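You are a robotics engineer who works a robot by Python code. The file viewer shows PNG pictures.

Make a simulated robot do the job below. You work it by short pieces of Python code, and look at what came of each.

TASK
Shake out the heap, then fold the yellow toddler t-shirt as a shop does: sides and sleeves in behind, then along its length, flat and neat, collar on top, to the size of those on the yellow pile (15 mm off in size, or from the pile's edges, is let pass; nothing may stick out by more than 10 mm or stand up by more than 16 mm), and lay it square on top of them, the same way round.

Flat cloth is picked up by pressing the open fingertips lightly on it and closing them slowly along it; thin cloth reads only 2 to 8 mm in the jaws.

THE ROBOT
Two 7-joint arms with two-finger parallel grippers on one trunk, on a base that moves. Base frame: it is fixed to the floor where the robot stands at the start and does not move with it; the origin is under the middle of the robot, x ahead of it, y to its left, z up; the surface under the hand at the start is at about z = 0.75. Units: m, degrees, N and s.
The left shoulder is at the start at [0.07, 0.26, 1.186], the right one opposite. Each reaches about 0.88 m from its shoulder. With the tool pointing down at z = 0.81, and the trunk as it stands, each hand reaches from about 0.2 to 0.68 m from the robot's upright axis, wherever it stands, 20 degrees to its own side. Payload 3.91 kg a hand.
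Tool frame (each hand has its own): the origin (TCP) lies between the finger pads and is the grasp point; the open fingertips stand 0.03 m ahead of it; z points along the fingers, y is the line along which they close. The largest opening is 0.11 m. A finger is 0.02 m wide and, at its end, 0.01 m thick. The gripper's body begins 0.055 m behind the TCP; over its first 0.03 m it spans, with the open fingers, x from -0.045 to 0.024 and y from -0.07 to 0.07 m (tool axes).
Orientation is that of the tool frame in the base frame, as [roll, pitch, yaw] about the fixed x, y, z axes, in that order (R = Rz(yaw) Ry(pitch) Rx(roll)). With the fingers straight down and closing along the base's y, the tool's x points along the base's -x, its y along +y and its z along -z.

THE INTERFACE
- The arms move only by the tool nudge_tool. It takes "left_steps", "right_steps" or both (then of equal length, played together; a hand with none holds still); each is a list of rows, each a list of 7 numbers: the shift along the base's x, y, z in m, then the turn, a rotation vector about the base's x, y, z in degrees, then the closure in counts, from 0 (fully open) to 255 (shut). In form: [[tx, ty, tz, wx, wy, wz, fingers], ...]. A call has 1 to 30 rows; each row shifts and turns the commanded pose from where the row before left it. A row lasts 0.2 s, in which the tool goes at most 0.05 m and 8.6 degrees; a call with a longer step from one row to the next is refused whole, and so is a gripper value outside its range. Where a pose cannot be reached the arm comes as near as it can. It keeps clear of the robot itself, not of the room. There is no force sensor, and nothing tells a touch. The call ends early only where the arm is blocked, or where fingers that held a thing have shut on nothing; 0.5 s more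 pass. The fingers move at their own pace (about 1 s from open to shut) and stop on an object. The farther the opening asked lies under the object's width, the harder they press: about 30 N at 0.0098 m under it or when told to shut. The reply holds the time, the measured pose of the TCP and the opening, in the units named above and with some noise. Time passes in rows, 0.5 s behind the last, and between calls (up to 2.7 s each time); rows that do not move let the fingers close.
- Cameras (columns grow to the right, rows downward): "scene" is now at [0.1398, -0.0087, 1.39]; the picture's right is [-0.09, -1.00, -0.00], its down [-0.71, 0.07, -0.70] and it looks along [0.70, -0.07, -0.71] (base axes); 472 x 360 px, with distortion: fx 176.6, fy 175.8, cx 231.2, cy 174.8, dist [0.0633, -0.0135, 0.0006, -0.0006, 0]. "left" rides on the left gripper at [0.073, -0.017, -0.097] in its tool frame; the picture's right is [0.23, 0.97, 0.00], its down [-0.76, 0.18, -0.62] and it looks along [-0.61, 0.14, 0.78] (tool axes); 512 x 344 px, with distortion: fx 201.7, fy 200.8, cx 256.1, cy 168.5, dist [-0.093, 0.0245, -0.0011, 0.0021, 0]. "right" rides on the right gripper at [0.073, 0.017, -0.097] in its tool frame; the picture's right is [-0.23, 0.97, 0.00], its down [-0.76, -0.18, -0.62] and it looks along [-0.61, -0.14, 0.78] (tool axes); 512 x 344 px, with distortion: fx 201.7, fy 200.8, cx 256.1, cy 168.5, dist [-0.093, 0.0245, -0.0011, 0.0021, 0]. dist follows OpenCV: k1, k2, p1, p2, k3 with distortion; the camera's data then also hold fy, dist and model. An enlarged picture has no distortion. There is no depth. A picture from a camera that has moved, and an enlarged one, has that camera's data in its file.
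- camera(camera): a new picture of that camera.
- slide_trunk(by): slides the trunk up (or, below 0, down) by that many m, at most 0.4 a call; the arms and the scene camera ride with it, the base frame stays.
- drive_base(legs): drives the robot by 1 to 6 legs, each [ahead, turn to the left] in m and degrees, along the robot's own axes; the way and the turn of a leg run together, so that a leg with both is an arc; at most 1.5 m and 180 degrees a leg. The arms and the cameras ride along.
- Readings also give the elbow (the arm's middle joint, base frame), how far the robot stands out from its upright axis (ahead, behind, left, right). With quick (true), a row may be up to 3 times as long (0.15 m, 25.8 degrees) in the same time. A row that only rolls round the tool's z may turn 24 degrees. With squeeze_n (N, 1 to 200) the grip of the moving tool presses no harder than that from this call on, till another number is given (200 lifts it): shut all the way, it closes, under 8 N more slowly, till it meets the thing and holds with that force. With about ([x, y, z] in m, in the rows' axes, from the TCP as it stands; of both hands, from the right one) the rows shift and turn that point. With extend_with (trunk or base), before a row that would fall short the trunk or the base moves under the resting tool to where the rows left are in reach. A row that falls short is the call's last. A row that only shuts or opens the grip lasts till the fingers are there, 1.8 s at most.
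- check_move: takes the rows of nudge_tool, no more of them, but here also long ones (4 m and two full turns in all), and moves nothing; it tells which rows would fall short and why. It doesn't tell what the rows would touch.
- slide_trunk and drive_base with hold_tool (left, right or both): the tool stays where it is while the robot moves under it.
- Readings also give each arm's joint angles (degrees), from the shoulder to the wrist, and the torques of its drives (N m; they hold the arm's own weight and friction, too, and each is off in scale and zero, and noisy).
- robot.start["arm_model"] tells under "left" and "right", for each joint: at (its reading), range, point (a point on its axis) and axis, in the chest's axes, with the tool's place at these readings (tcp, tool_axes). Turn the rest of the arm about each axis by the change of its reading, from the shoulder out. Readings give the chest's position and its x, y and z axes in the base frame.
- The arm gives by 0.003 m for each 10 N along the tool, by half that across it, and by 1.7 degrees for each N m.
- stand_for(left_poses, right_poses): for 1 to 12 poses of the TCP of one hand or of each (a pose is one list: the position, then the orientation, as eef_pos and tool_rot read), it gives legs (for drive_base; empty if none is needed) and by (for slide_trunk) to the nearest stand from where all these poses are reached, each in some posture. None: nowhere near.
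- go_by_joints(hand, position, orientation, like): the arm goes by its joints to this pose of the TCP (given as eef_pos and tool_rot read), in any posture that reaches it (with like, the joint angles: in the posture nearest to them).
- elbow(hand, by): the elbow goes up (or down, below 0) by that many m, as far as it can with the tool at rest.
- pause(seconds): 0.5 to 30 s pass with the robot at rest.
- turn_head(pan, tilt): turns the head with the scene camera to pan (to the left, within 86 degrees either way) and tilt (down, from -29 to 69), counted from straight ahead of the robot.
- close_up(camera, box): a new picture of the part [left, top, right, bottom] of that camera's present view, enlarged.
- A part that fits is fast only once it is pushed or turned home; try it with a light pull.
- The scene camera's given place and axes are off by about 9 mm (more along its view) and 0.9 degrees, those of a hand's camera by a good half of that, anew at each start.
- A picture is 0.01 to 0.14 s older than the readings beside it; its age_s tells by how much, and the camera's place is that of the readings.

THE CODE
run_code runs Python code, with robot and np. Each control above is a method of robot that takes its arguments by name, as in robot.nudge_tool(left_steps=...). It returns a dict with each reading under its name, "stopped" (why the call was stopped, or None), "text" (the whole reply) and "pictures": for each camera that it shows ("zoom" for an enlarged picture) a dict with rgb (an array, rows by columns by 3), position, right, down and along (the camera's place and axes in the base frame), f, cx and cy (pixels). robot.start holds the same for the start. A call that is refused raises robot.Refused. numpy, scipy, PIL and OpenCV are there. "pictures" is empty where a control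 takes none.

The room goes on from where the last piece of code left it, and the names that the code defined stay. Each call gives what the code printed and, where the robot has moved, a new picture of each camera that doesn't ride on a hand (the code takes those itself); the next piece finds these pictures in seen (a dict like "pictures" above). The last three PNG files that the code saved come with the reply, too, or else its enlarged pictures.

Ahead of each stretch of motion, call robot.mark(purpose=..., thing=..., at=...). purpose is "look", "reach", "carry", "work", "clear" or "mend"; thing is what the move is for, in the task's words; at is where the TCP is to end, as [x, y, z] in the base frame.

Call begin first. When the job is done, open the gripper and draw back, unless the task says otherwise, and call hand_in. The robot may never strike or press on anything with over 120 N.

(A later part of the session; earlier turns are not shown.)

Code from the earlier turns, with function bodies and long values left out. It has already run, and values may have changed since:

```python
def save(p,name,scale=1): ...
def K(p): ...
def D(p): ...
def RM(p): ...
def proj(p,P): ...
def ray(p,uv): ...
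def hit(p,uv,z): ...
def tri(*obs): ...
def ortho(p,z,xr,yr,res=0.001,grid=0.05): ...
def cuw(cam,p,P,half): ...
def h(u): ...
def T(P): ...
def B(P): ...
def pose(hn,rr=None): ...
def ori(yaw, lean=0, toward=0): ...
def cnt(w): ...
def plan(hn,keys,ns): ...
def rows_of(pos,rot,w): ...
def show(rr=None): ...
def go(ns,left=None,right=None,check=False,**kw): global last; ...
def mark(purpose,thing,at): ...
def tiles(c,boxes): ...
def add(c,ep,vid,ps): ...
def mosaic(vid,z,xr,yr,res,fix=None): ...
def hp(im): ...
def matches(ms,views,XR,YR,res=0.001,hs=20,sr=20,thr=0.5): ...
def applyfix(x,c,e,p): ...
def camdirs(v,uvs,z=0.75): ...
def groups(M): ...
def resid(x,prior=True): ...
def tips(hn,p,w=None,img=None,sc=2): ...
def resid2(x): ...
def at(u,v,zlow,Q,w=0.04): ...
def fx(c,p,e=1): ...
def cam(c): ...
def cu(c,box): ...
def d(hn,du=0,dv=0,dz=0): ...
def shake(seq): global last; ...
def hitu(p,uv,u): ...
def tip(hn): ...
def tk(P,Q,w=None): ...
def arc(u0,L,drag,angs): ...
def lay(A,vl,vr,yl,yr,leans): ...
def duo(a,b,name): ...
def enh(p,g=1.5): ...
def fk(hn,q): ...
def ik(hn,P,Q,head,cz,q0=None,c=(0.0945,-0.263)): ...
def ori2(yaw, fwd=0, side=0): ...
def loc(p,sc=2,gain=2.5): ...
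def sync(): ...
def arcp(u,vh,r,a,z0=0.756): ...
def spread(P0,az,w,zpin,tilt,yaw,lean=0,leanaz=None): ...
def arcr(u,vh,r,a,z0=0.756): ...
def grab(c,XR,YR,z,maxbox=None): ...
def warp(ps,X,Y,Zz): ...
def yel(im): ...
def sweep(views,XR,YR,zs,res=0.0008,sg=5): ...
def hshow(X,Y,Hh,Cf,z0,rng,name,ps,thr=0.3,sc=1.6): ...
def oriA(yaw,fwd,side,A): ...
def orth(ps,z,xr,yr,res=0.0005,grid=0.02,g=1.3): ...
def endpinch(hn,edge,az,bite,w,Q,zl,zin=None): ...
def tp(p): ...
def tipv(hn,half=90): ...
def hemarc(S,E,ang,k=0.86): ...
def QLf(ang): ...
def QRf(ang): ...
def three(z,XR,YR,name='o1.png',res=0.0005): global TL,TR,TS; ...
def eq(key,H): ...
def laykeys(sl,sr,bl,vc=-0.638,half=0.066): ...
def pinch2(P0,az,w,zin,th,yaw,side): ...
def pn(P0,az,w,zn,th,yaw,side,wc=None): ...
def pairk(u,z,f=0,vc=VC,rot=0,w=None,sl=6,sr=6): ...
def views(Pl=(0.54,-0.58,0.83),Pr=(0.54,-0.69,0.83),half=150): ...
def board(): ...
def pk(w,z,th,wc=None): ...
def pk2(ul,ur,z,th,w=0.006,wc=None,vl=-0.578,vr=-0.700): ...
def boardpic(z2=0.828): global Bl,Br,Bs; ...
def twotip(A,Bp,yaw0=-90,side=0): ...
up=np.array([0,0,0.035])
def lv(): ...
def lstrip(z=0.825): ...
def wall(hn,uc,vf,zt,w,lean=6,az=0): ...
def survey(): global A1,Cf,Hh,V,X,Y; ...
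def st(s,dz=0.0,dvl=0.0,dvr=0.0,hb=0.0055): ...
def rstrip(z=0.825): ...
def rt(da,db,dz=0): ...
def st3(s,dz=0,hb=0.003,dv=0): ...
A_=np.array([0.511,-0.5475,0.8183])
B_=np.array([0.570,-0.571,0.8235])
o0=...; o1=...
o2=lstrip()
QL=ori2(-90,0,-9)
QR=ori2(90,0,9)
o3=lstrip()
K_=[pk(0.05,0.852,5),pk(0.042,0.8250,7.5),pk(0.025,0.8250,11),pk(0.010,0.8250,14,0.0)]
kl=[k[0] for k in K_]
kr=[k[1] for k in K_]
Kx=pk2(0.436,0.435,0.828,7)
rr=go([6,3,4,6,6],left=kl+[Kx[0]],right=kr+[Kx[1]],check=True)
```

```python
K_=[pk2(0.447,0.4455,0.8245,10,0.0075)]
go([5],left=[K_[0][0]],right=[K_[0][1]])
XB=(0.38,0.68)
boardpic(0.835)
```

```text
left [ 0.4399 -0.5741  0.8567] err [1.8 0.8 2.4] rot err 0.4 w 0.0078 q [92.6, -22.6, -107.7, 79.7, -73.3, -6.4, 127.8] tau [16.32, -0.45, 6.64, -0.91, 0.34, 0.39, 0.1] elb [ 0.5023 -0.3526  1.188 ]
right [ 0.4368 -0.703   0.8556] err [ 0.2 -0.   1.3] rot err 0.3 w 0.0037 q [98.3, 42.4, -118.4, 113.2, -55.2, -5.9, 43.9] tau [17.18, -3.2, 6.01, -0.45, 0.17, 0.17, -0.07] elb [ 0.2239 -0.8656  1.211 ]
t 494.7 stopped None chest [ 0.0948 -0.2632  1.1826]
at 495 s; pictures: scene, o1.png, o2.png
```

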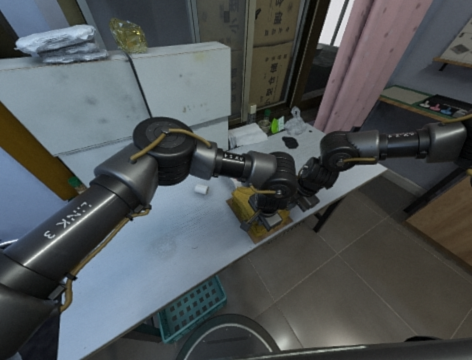

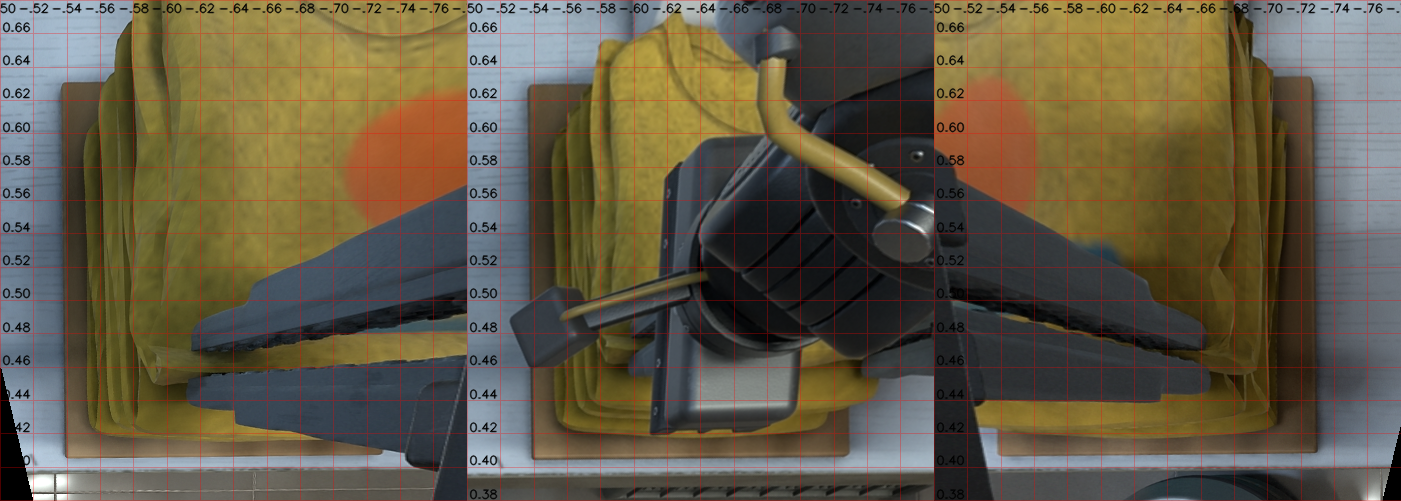

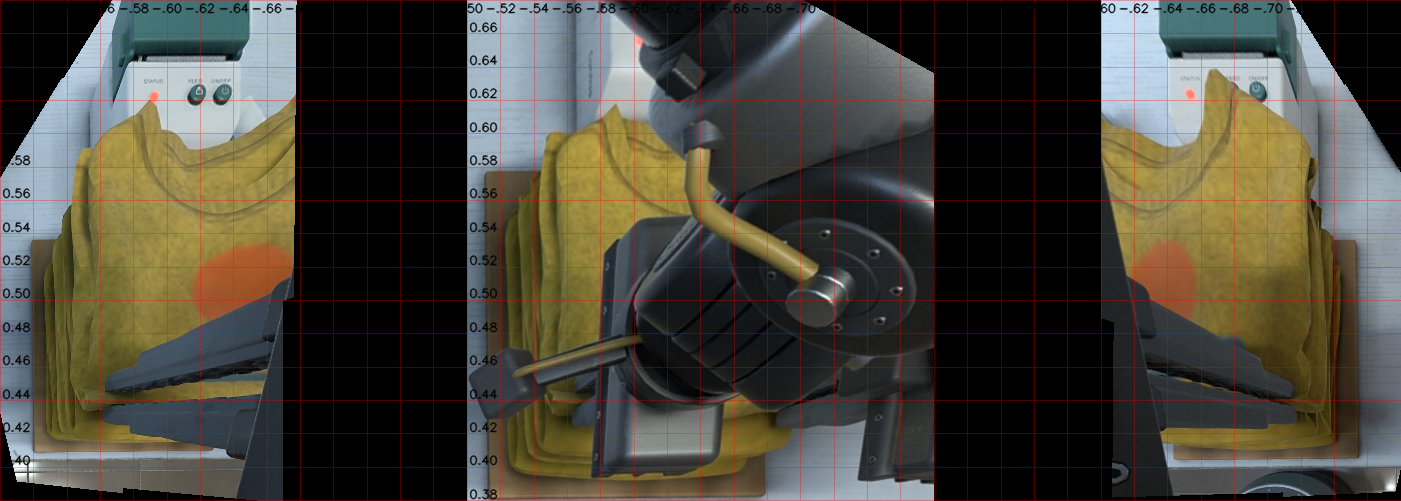

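```python
K_=[pk2(0.444,0.443,0.8245,9,0.0075),pk2(0.443,0.442,0.831,8,0.0075),pk2(0.435,0.433,0.831,6,0.0075),pk2(0.435,0.433,0.827,5,0.0075),pk2(0.435,0.433,0.827,3,0.03,0.03),pk2(0.430,0.428,0.843,2,0.03,0.03)]
kl=[k[0] for k in K_]; kr=[k[1] for k in K_]
QL=ori2(-90,0,-10); QR=ori2(90,0,9)
kl+=[(at(0.45,-0.56,0.885,QL,0.06),QL,0.06),(at(0.52,-0.52,0.915,QL,0.11),QL,0.11)]; kr+=[(at(0.45,-0.72,0.885,QR,0.06),QR,0.06),(at(0.52,-0.76,0.915,QR,0.11),QR,0.11)]
ns=[2,2,3,1,5,2,3,4]
rr=go(ns,left=kl,right=kr,check=True)
if 'every row' in rr['text']:
    go(ns[:4],left=kl[:4],right=kr[:4])
    mark('clear','yellow t-shirt on the pile',kl[-1][0])
    go(ns[4:],left=kl[4:],right=kr[4:],squeeze_n=200)
    survey()
```

```text
left max step 0.026 1.7
right max step 0.026 1.4
every row is in reach
left [ 0.4296 -0.5744  0.8588] err [1.  0.5 1.4] rot err 0.1 w 0.0074 q [91.7, -21.2, -105.6, 79.5, -72.5, -3.2, 125.8] tau [18.31, 0.08, 6.79, -0.33, 0.15, 0.14, 0.03] elb [ 0.5091 -0.3464  1.184 ]
right [ 0.4271 -0.7035  0.859 ] err [ 0.5 -0.4  1.6] rot err 0.1 w 0.0037 q [99.3, 40.9, -118.6, 111.8, -58.8, -0.8, 44.6] tau [16.7, -2.8, 5.94, -0.92, 0.22, 0.02, -0.07] elb [ 0.2326 -0.8607  1.217 ]
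t 496.8 stopped None chest [ 0.0949 -0.2632  1.1826]
left [ 0.5213 -0.5141  0.9466] err [1.3 0.7 0.3] rot err 0.4 w 0.1099 q [101.3, -1.3, -101.2, 92.8, -68.9, 5.8, 120.0] tau [21.36, 1.16, 7.17, -1.03, 0.48, -0.12, 0.06] elb [ 0.5882 -0.2439  1.25  ]
right [ 0.5206 -0.7649  0.9477] err [ 0.6 -0.2  1.5] rot err 0.2 w 0.1097 q [107.5, 30.0, -120.7, 79.9, -67.0, 26.7, 26.0] tau [21.45, -3.15, 6.17, -2.72, 0.12, 0.19, -0.04] elb [ 0.2828 -0.8169  1.27  ]
t 500.4 stopped None chest [ 0.0946 -0.2634  1.1821]
at 500 s; pictures: scene, o1.png, h.png, hm.png
```

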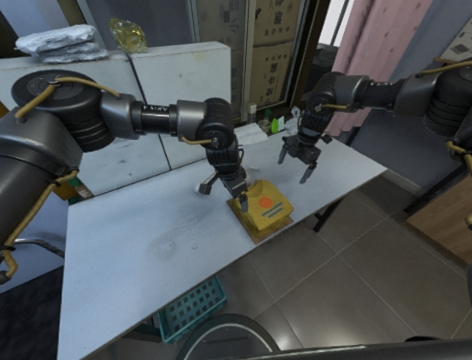

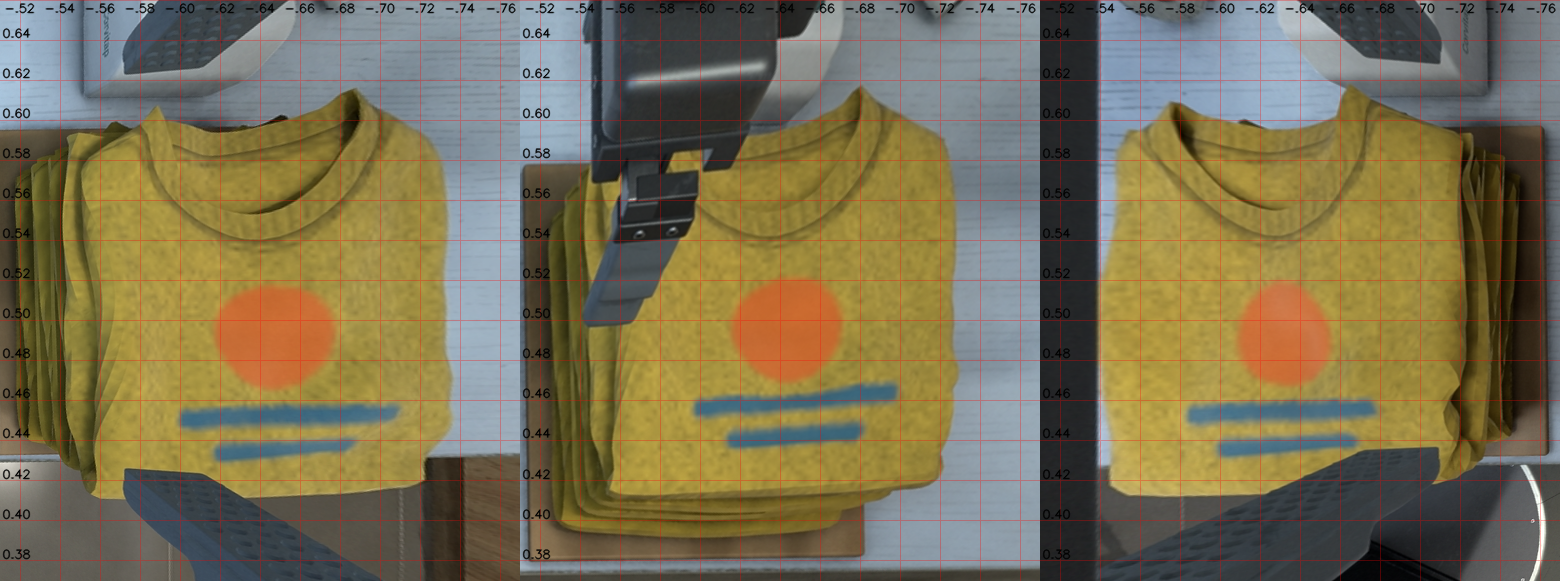

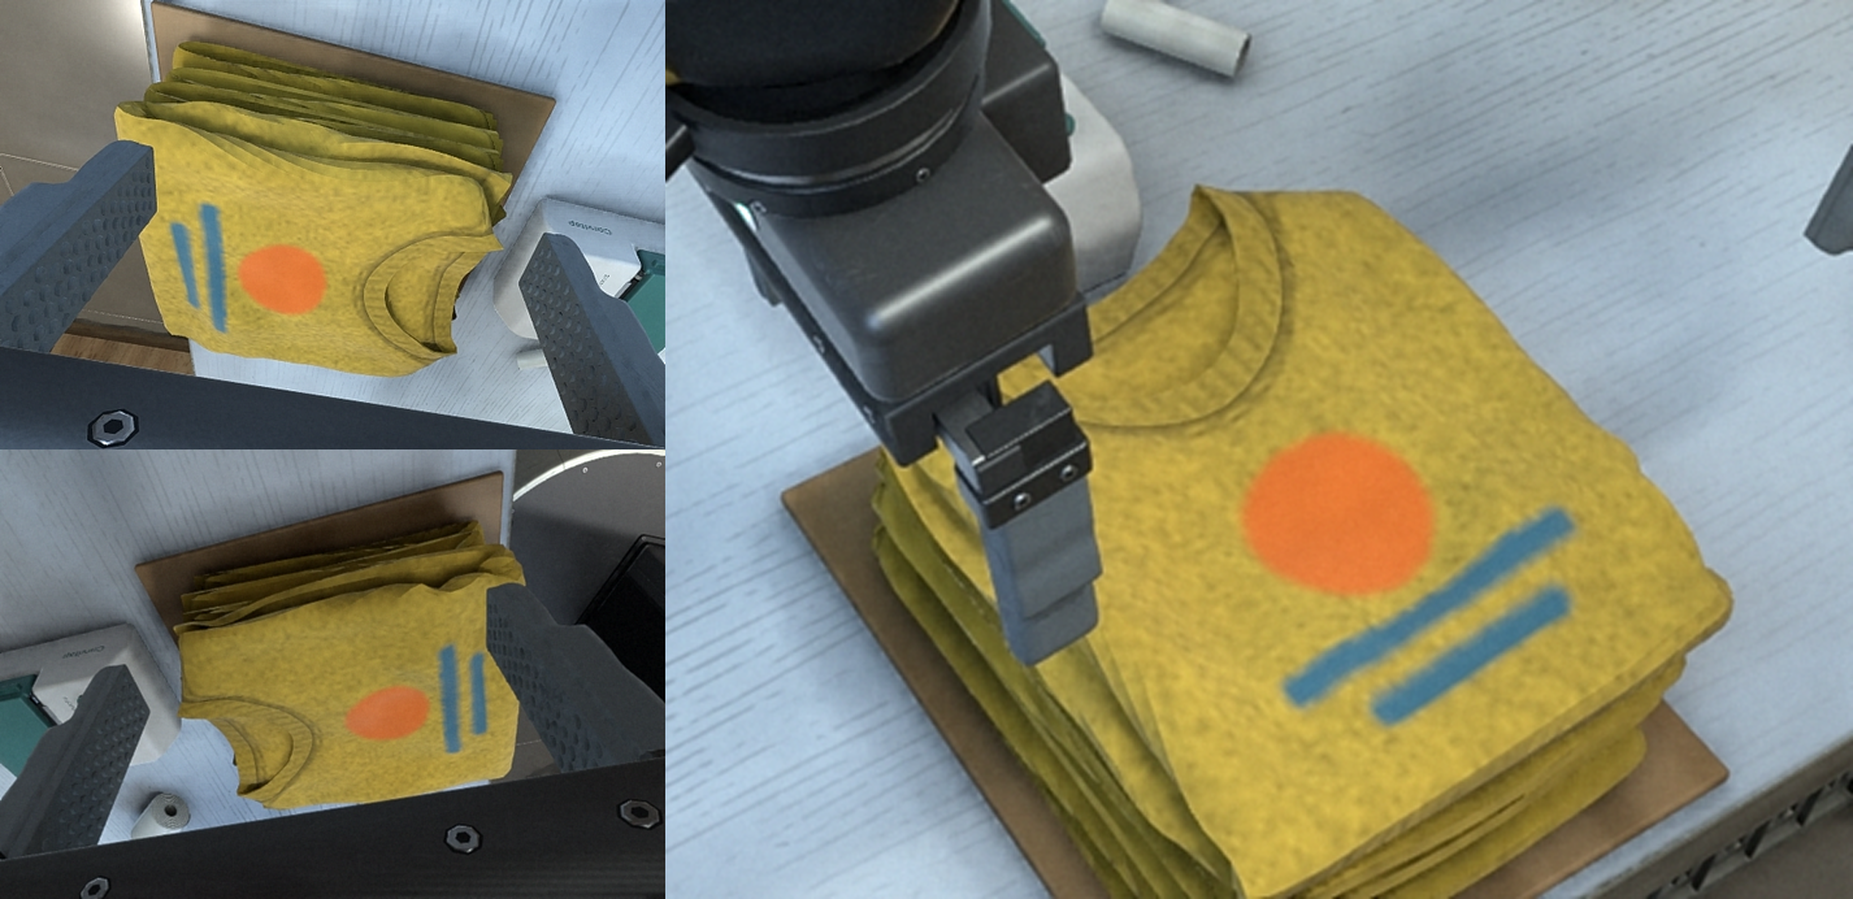

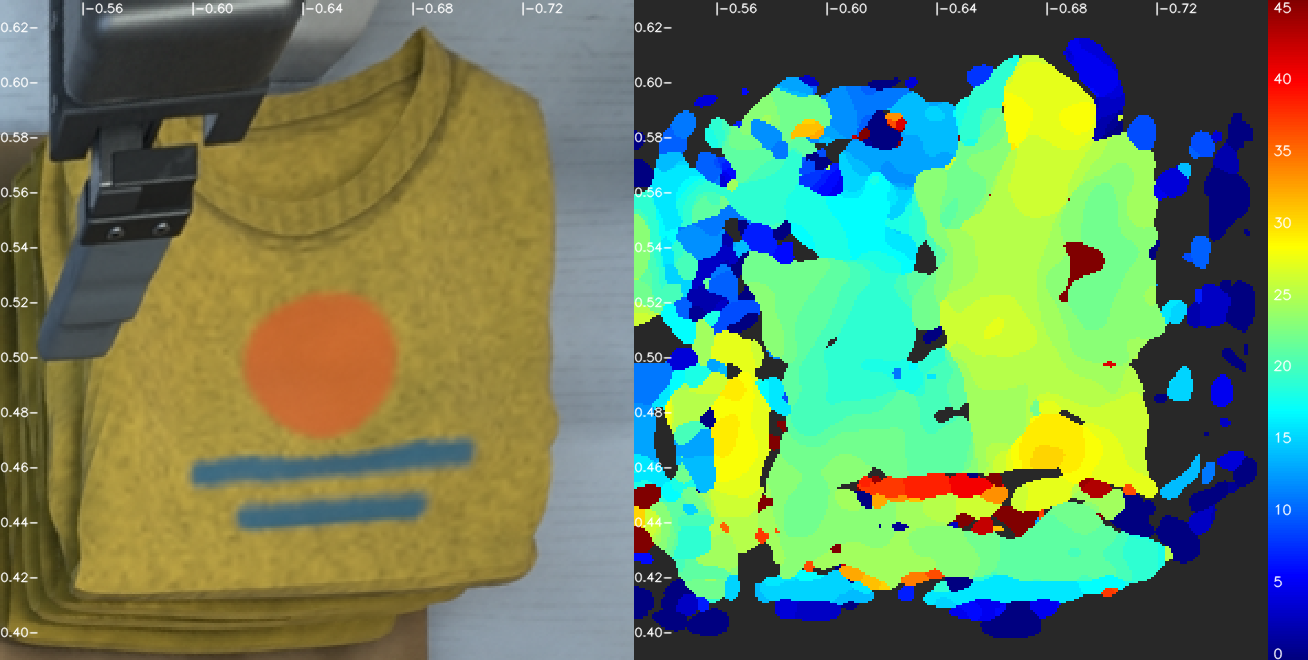

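```python
sync()
try:
    survey()
except Exception as e:
    import traceback; traceback.print_exc()
rr=go([8],left=[(d('left',-0.08,0.08,0.06),None,None)],right=[(d('right',-0.08,-0.06,0.06),None,None)],check=True)
print(rr['text'][:600])
```

```text
left max step 0.021 0.0
right max step 0.019 0.0
every row is in reach
every row is in reach
at 500 s; pictures: scene, o1.png, h.png, hm.png
```

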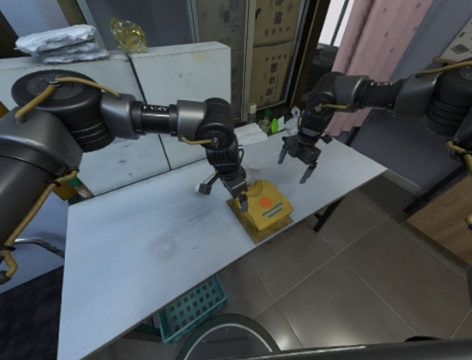

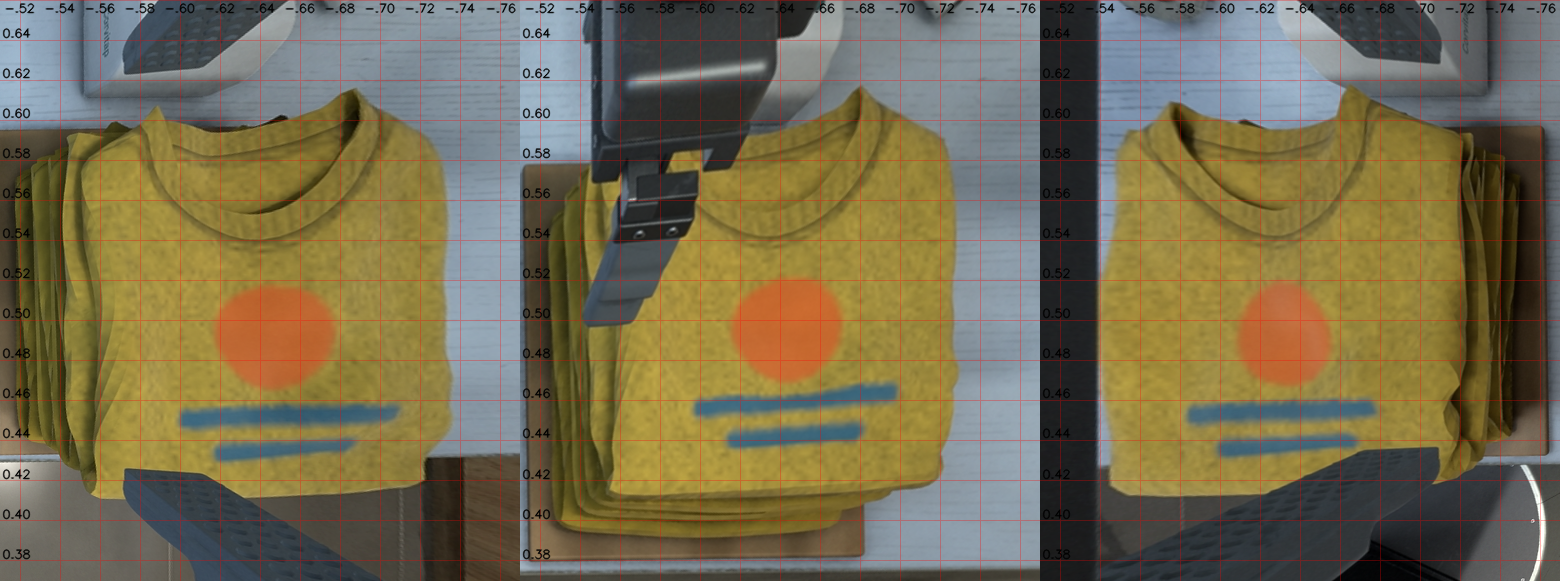

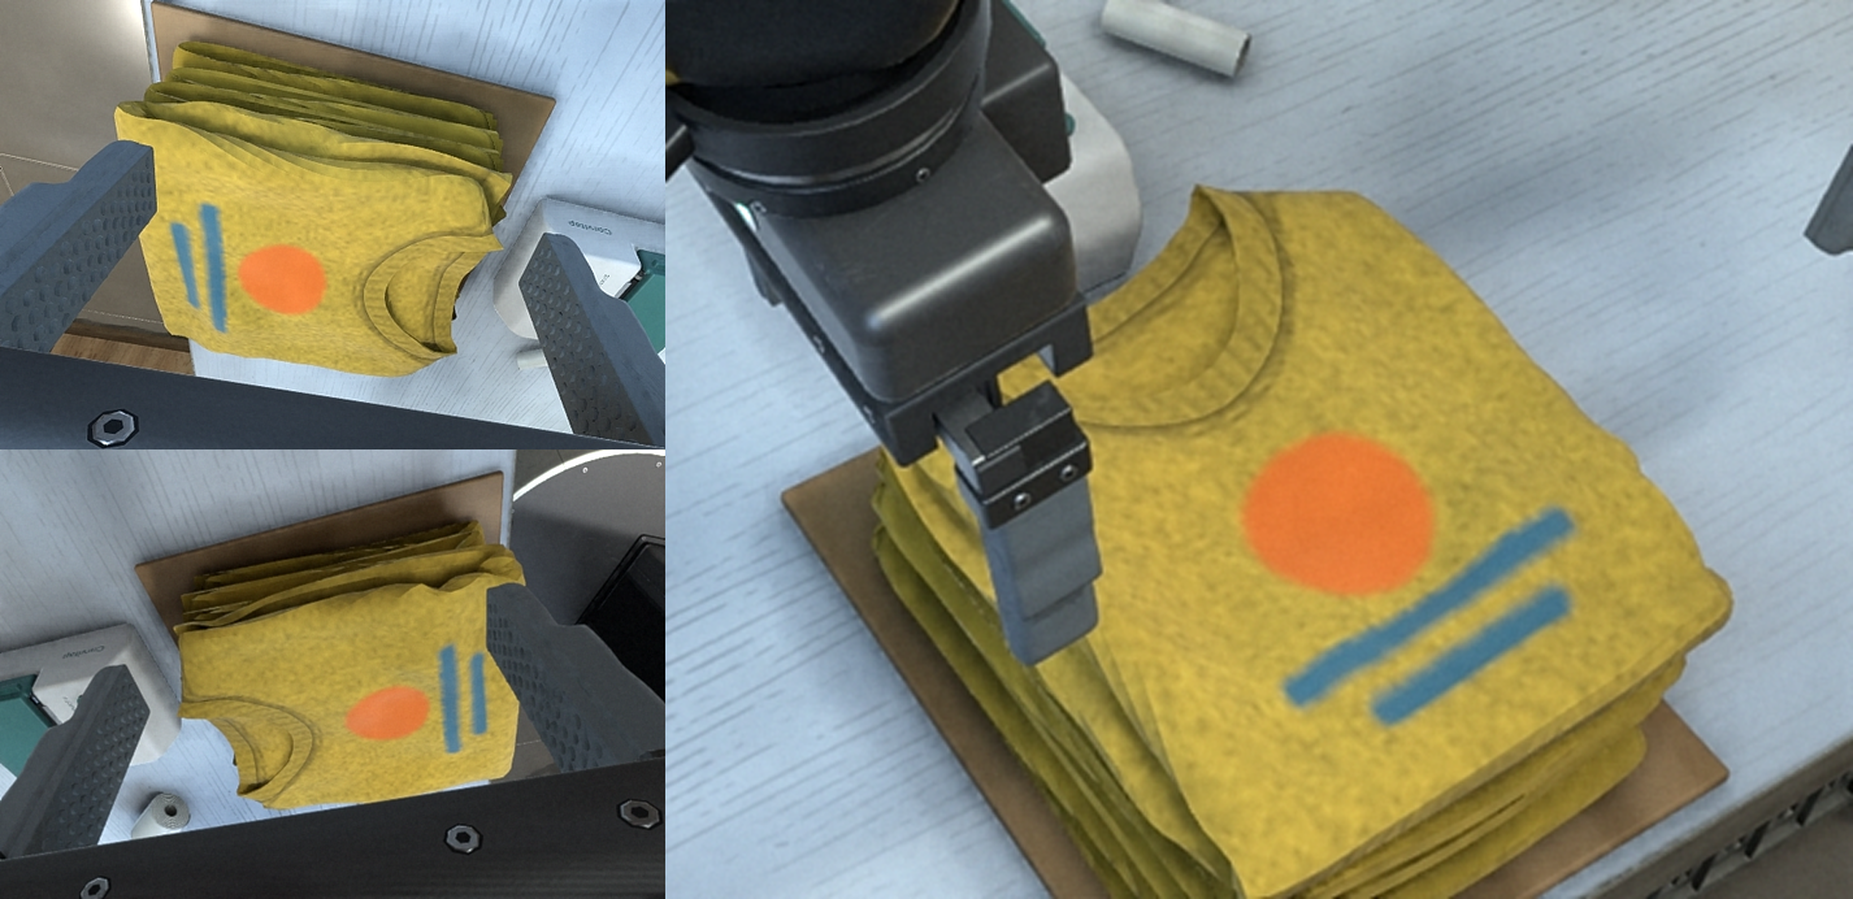

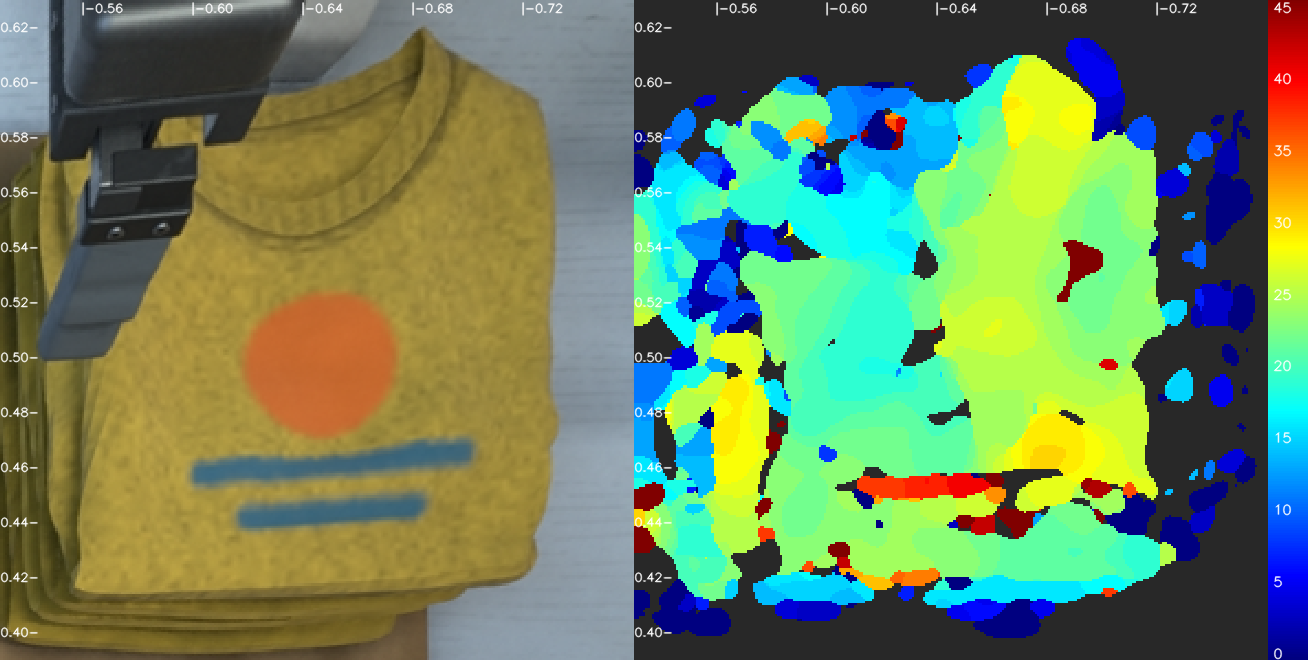

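```python
pl=d('left',-0.08,0.08,0.06); pr=d('right',-0.08,-0.06,0.06)
mark('clear','yellow toddler t-shirt',pl)
rr=go([8],left=[(pl,None,None)],right=[(pr,None,None)])
print(rr['stopped'] if 'stopped' in rr else rr)
sync(); show()
p=robot.camera(camera='scene')['pictures']['scene']
z=robot.close_up(camera='scene',box=[205,150,325,255])['pictures']['zoom']
save(z,'final.png',1)
```

```text
left [ 0.4407 -0.4338  1.0067] err [-0.5  0.3  0.1] rot err 0.2 w 0.1099 q [110.6, 3.9, -95.0, 121.7, -69.8, 7.2, 144.7] tau [17.08, 0.4, 6.85, -2.68, 0.46, -0.08, -0.09] elb [ 0.5881 -0.2065  1.314 ]
right [ 0.44   -0.8256  1.0075] err [-0.6 -0.7 -0.2] rot err 0.1 w 0.1097 q [117.5, 43.0, -122.3, 89.0, -74.3, 28.3, 19.4] tau [18.21, -6.87, 6.36, -3.4, -0.08, 0.27, -0.05] elb [ 0.1967 -0.858   1.304 ]
t 502.5 stopped None chest [ 0.0946 -0.2635  1.1826]
None
left [ 0.4407 -0.4338  1.0067] err [0. 0. 0.] rot err 0.0 w 0.1099 q [110.6, 3.9, -95.0, 121.7, -69.8, 7.2, 144.7] tau [17.08, 0.4, 6.85, -2.68, 0.46, -0.08, -0.09] elb [ 0.5881 -0.2065  1.314 ]
right [ 0.44   -0.8256  1.0075] err [0. 0. 0.] rot err 0.0 w 0.1097 q [117.5, 43.0, -122.3, 89.0, -74.3, 28.3, 19.4] tau [18.21, -6.87, 6.36, -3.4, -0.08, 0.27, -0.05] elb [ 0.1967 -0.858   1.304 ]
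t 502.5 stopped None chest [ 0.0946 -0.2635  1.1826]
at 503 s; pictures: scene, final.png
```

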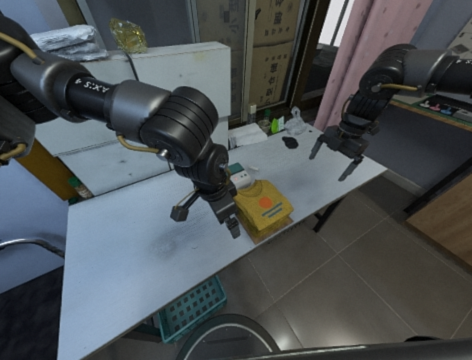

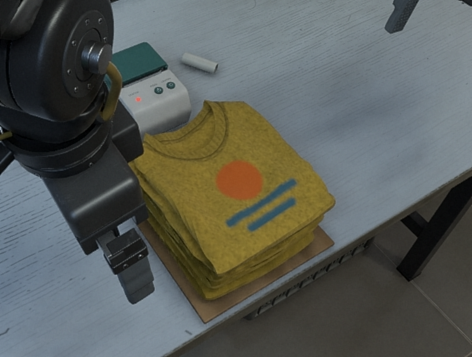

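```python
import os,glob,time
fs=sorted(glob.glob('*.png'),key=os.path.getmtime)
print(len(fs),[(x,int(os.path.getmtime(x)-os.path.getmtime(fs[0]))) for x in fs[:40]])
s0=robot.start['pictures']['scene']
from PIL import Image
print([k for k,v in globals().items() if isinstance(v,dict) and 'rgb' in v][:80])
Image.fromarray(s0['rgb']).resize((472*3,360*3),Image.LANCZOS).save('start3.png')
```

```text
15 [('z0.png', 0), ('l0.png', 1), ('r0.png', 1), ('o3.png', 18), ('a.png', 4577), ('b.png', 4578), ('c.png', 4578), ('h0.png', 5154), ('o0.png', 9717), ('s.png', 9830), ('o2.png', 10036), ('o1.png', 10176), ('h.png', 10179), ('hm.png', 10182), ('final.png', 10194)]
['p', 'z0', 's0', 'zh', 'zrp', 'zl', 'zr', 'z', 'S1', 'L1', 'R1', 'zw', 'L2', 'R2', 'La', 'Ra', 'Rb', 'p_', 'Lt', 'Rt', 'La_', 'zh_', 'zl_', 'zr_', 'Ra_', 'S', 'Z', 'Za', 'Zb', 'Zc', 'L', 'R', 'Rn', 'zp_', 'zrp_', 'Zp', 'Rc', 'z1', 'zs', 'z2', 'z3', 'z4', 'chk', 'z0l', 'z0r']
at 503 s; pictures: start3.png
```

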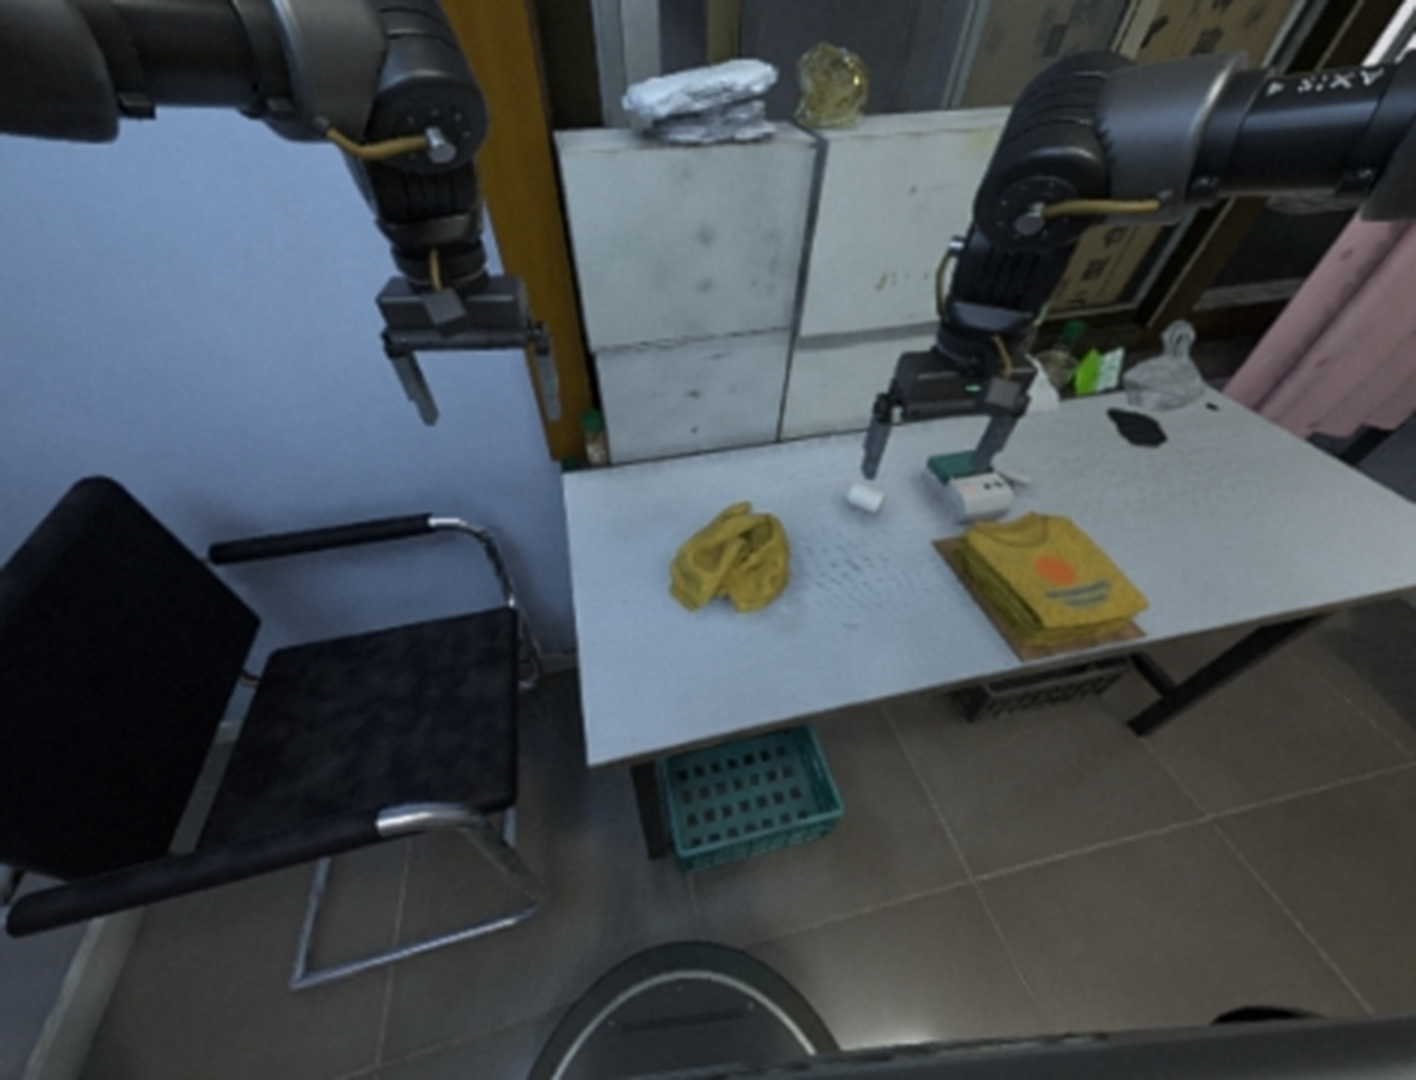

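```python
im0=Image.fromarray(s0['rgb']).crop((270,135,360,195)).resize((900,600),Image.BICUBIC)
pr_=robot.camera(camera='right')['pictures']['right']
pl_=robot.camera(camera='left')['pictures']['left']
W=Image.new('RGB',(900+768,1032))
W.paste(im0,(0,0))
W.paste(Image.fromarray(pr_['rgb']).resize((768,516)),(900,0))
W.paste(Image.fromarray(pl_['rgb']).resize((768,516)),(900,516))
try:
    W.paste(Image.open('z0.png').convert('RGB').resize((566,432)),(0,600))
except Exception as e: print(e)
W.save('cmp.png')
```

```text
at 503 s; pictures: cmp.png
```

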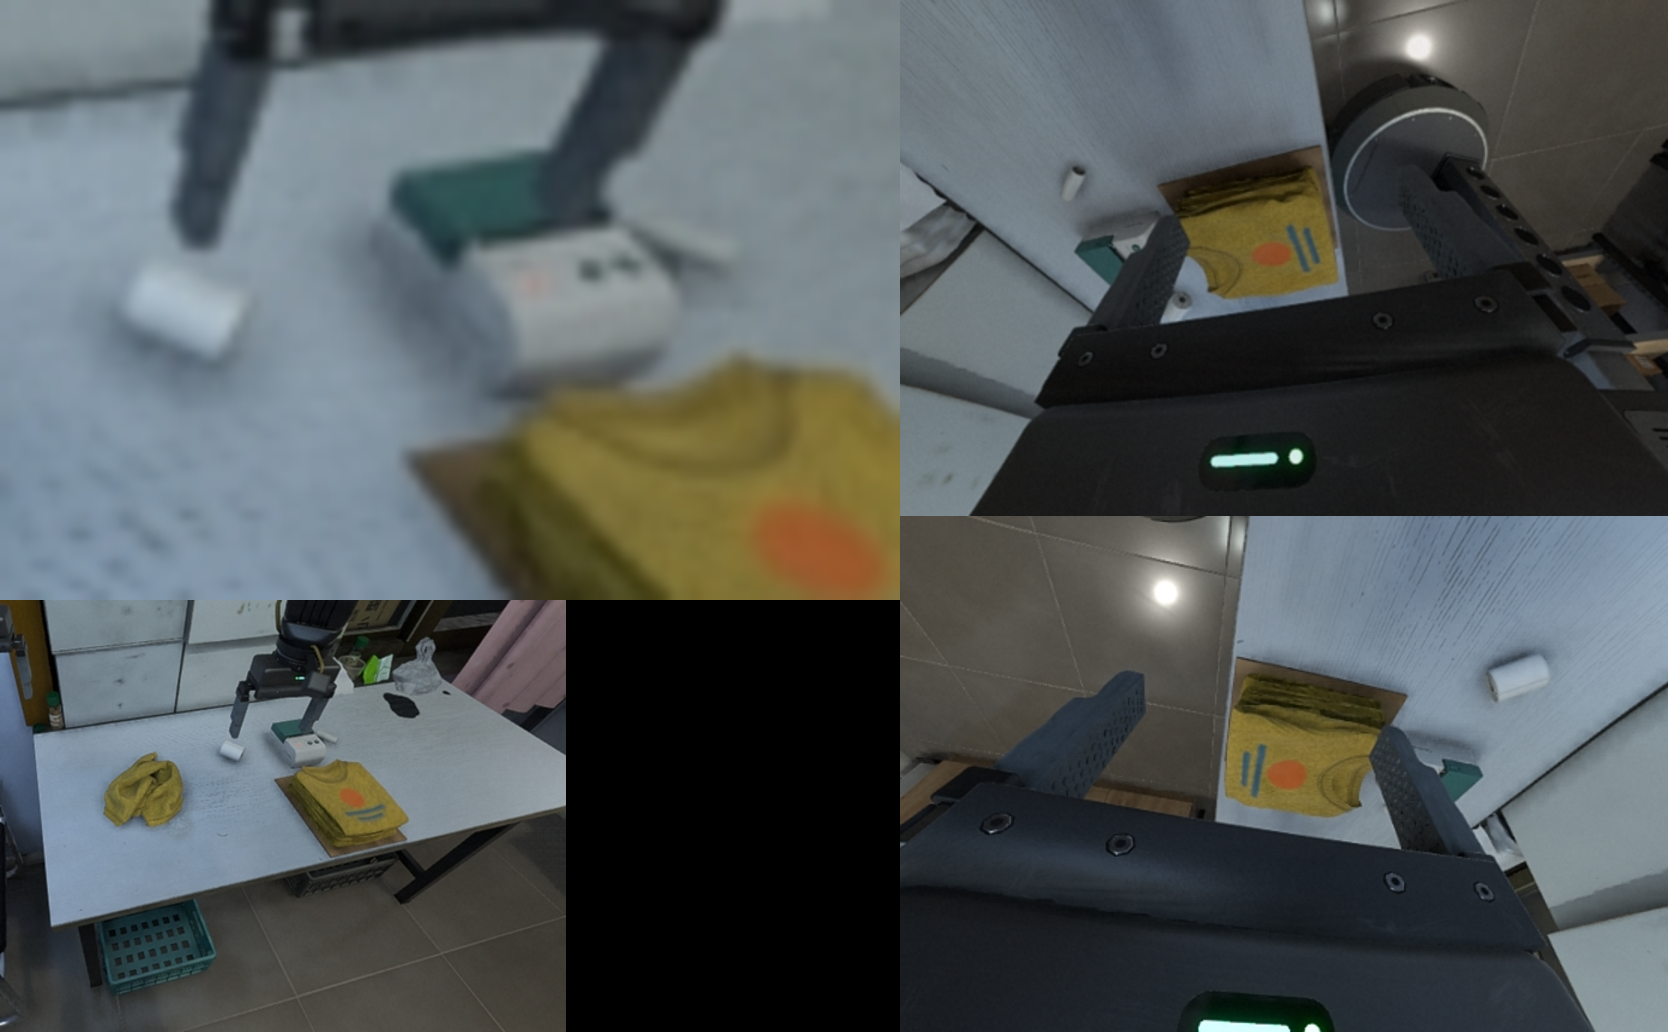

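Request:
hand_in()

```text
Handed in.
```

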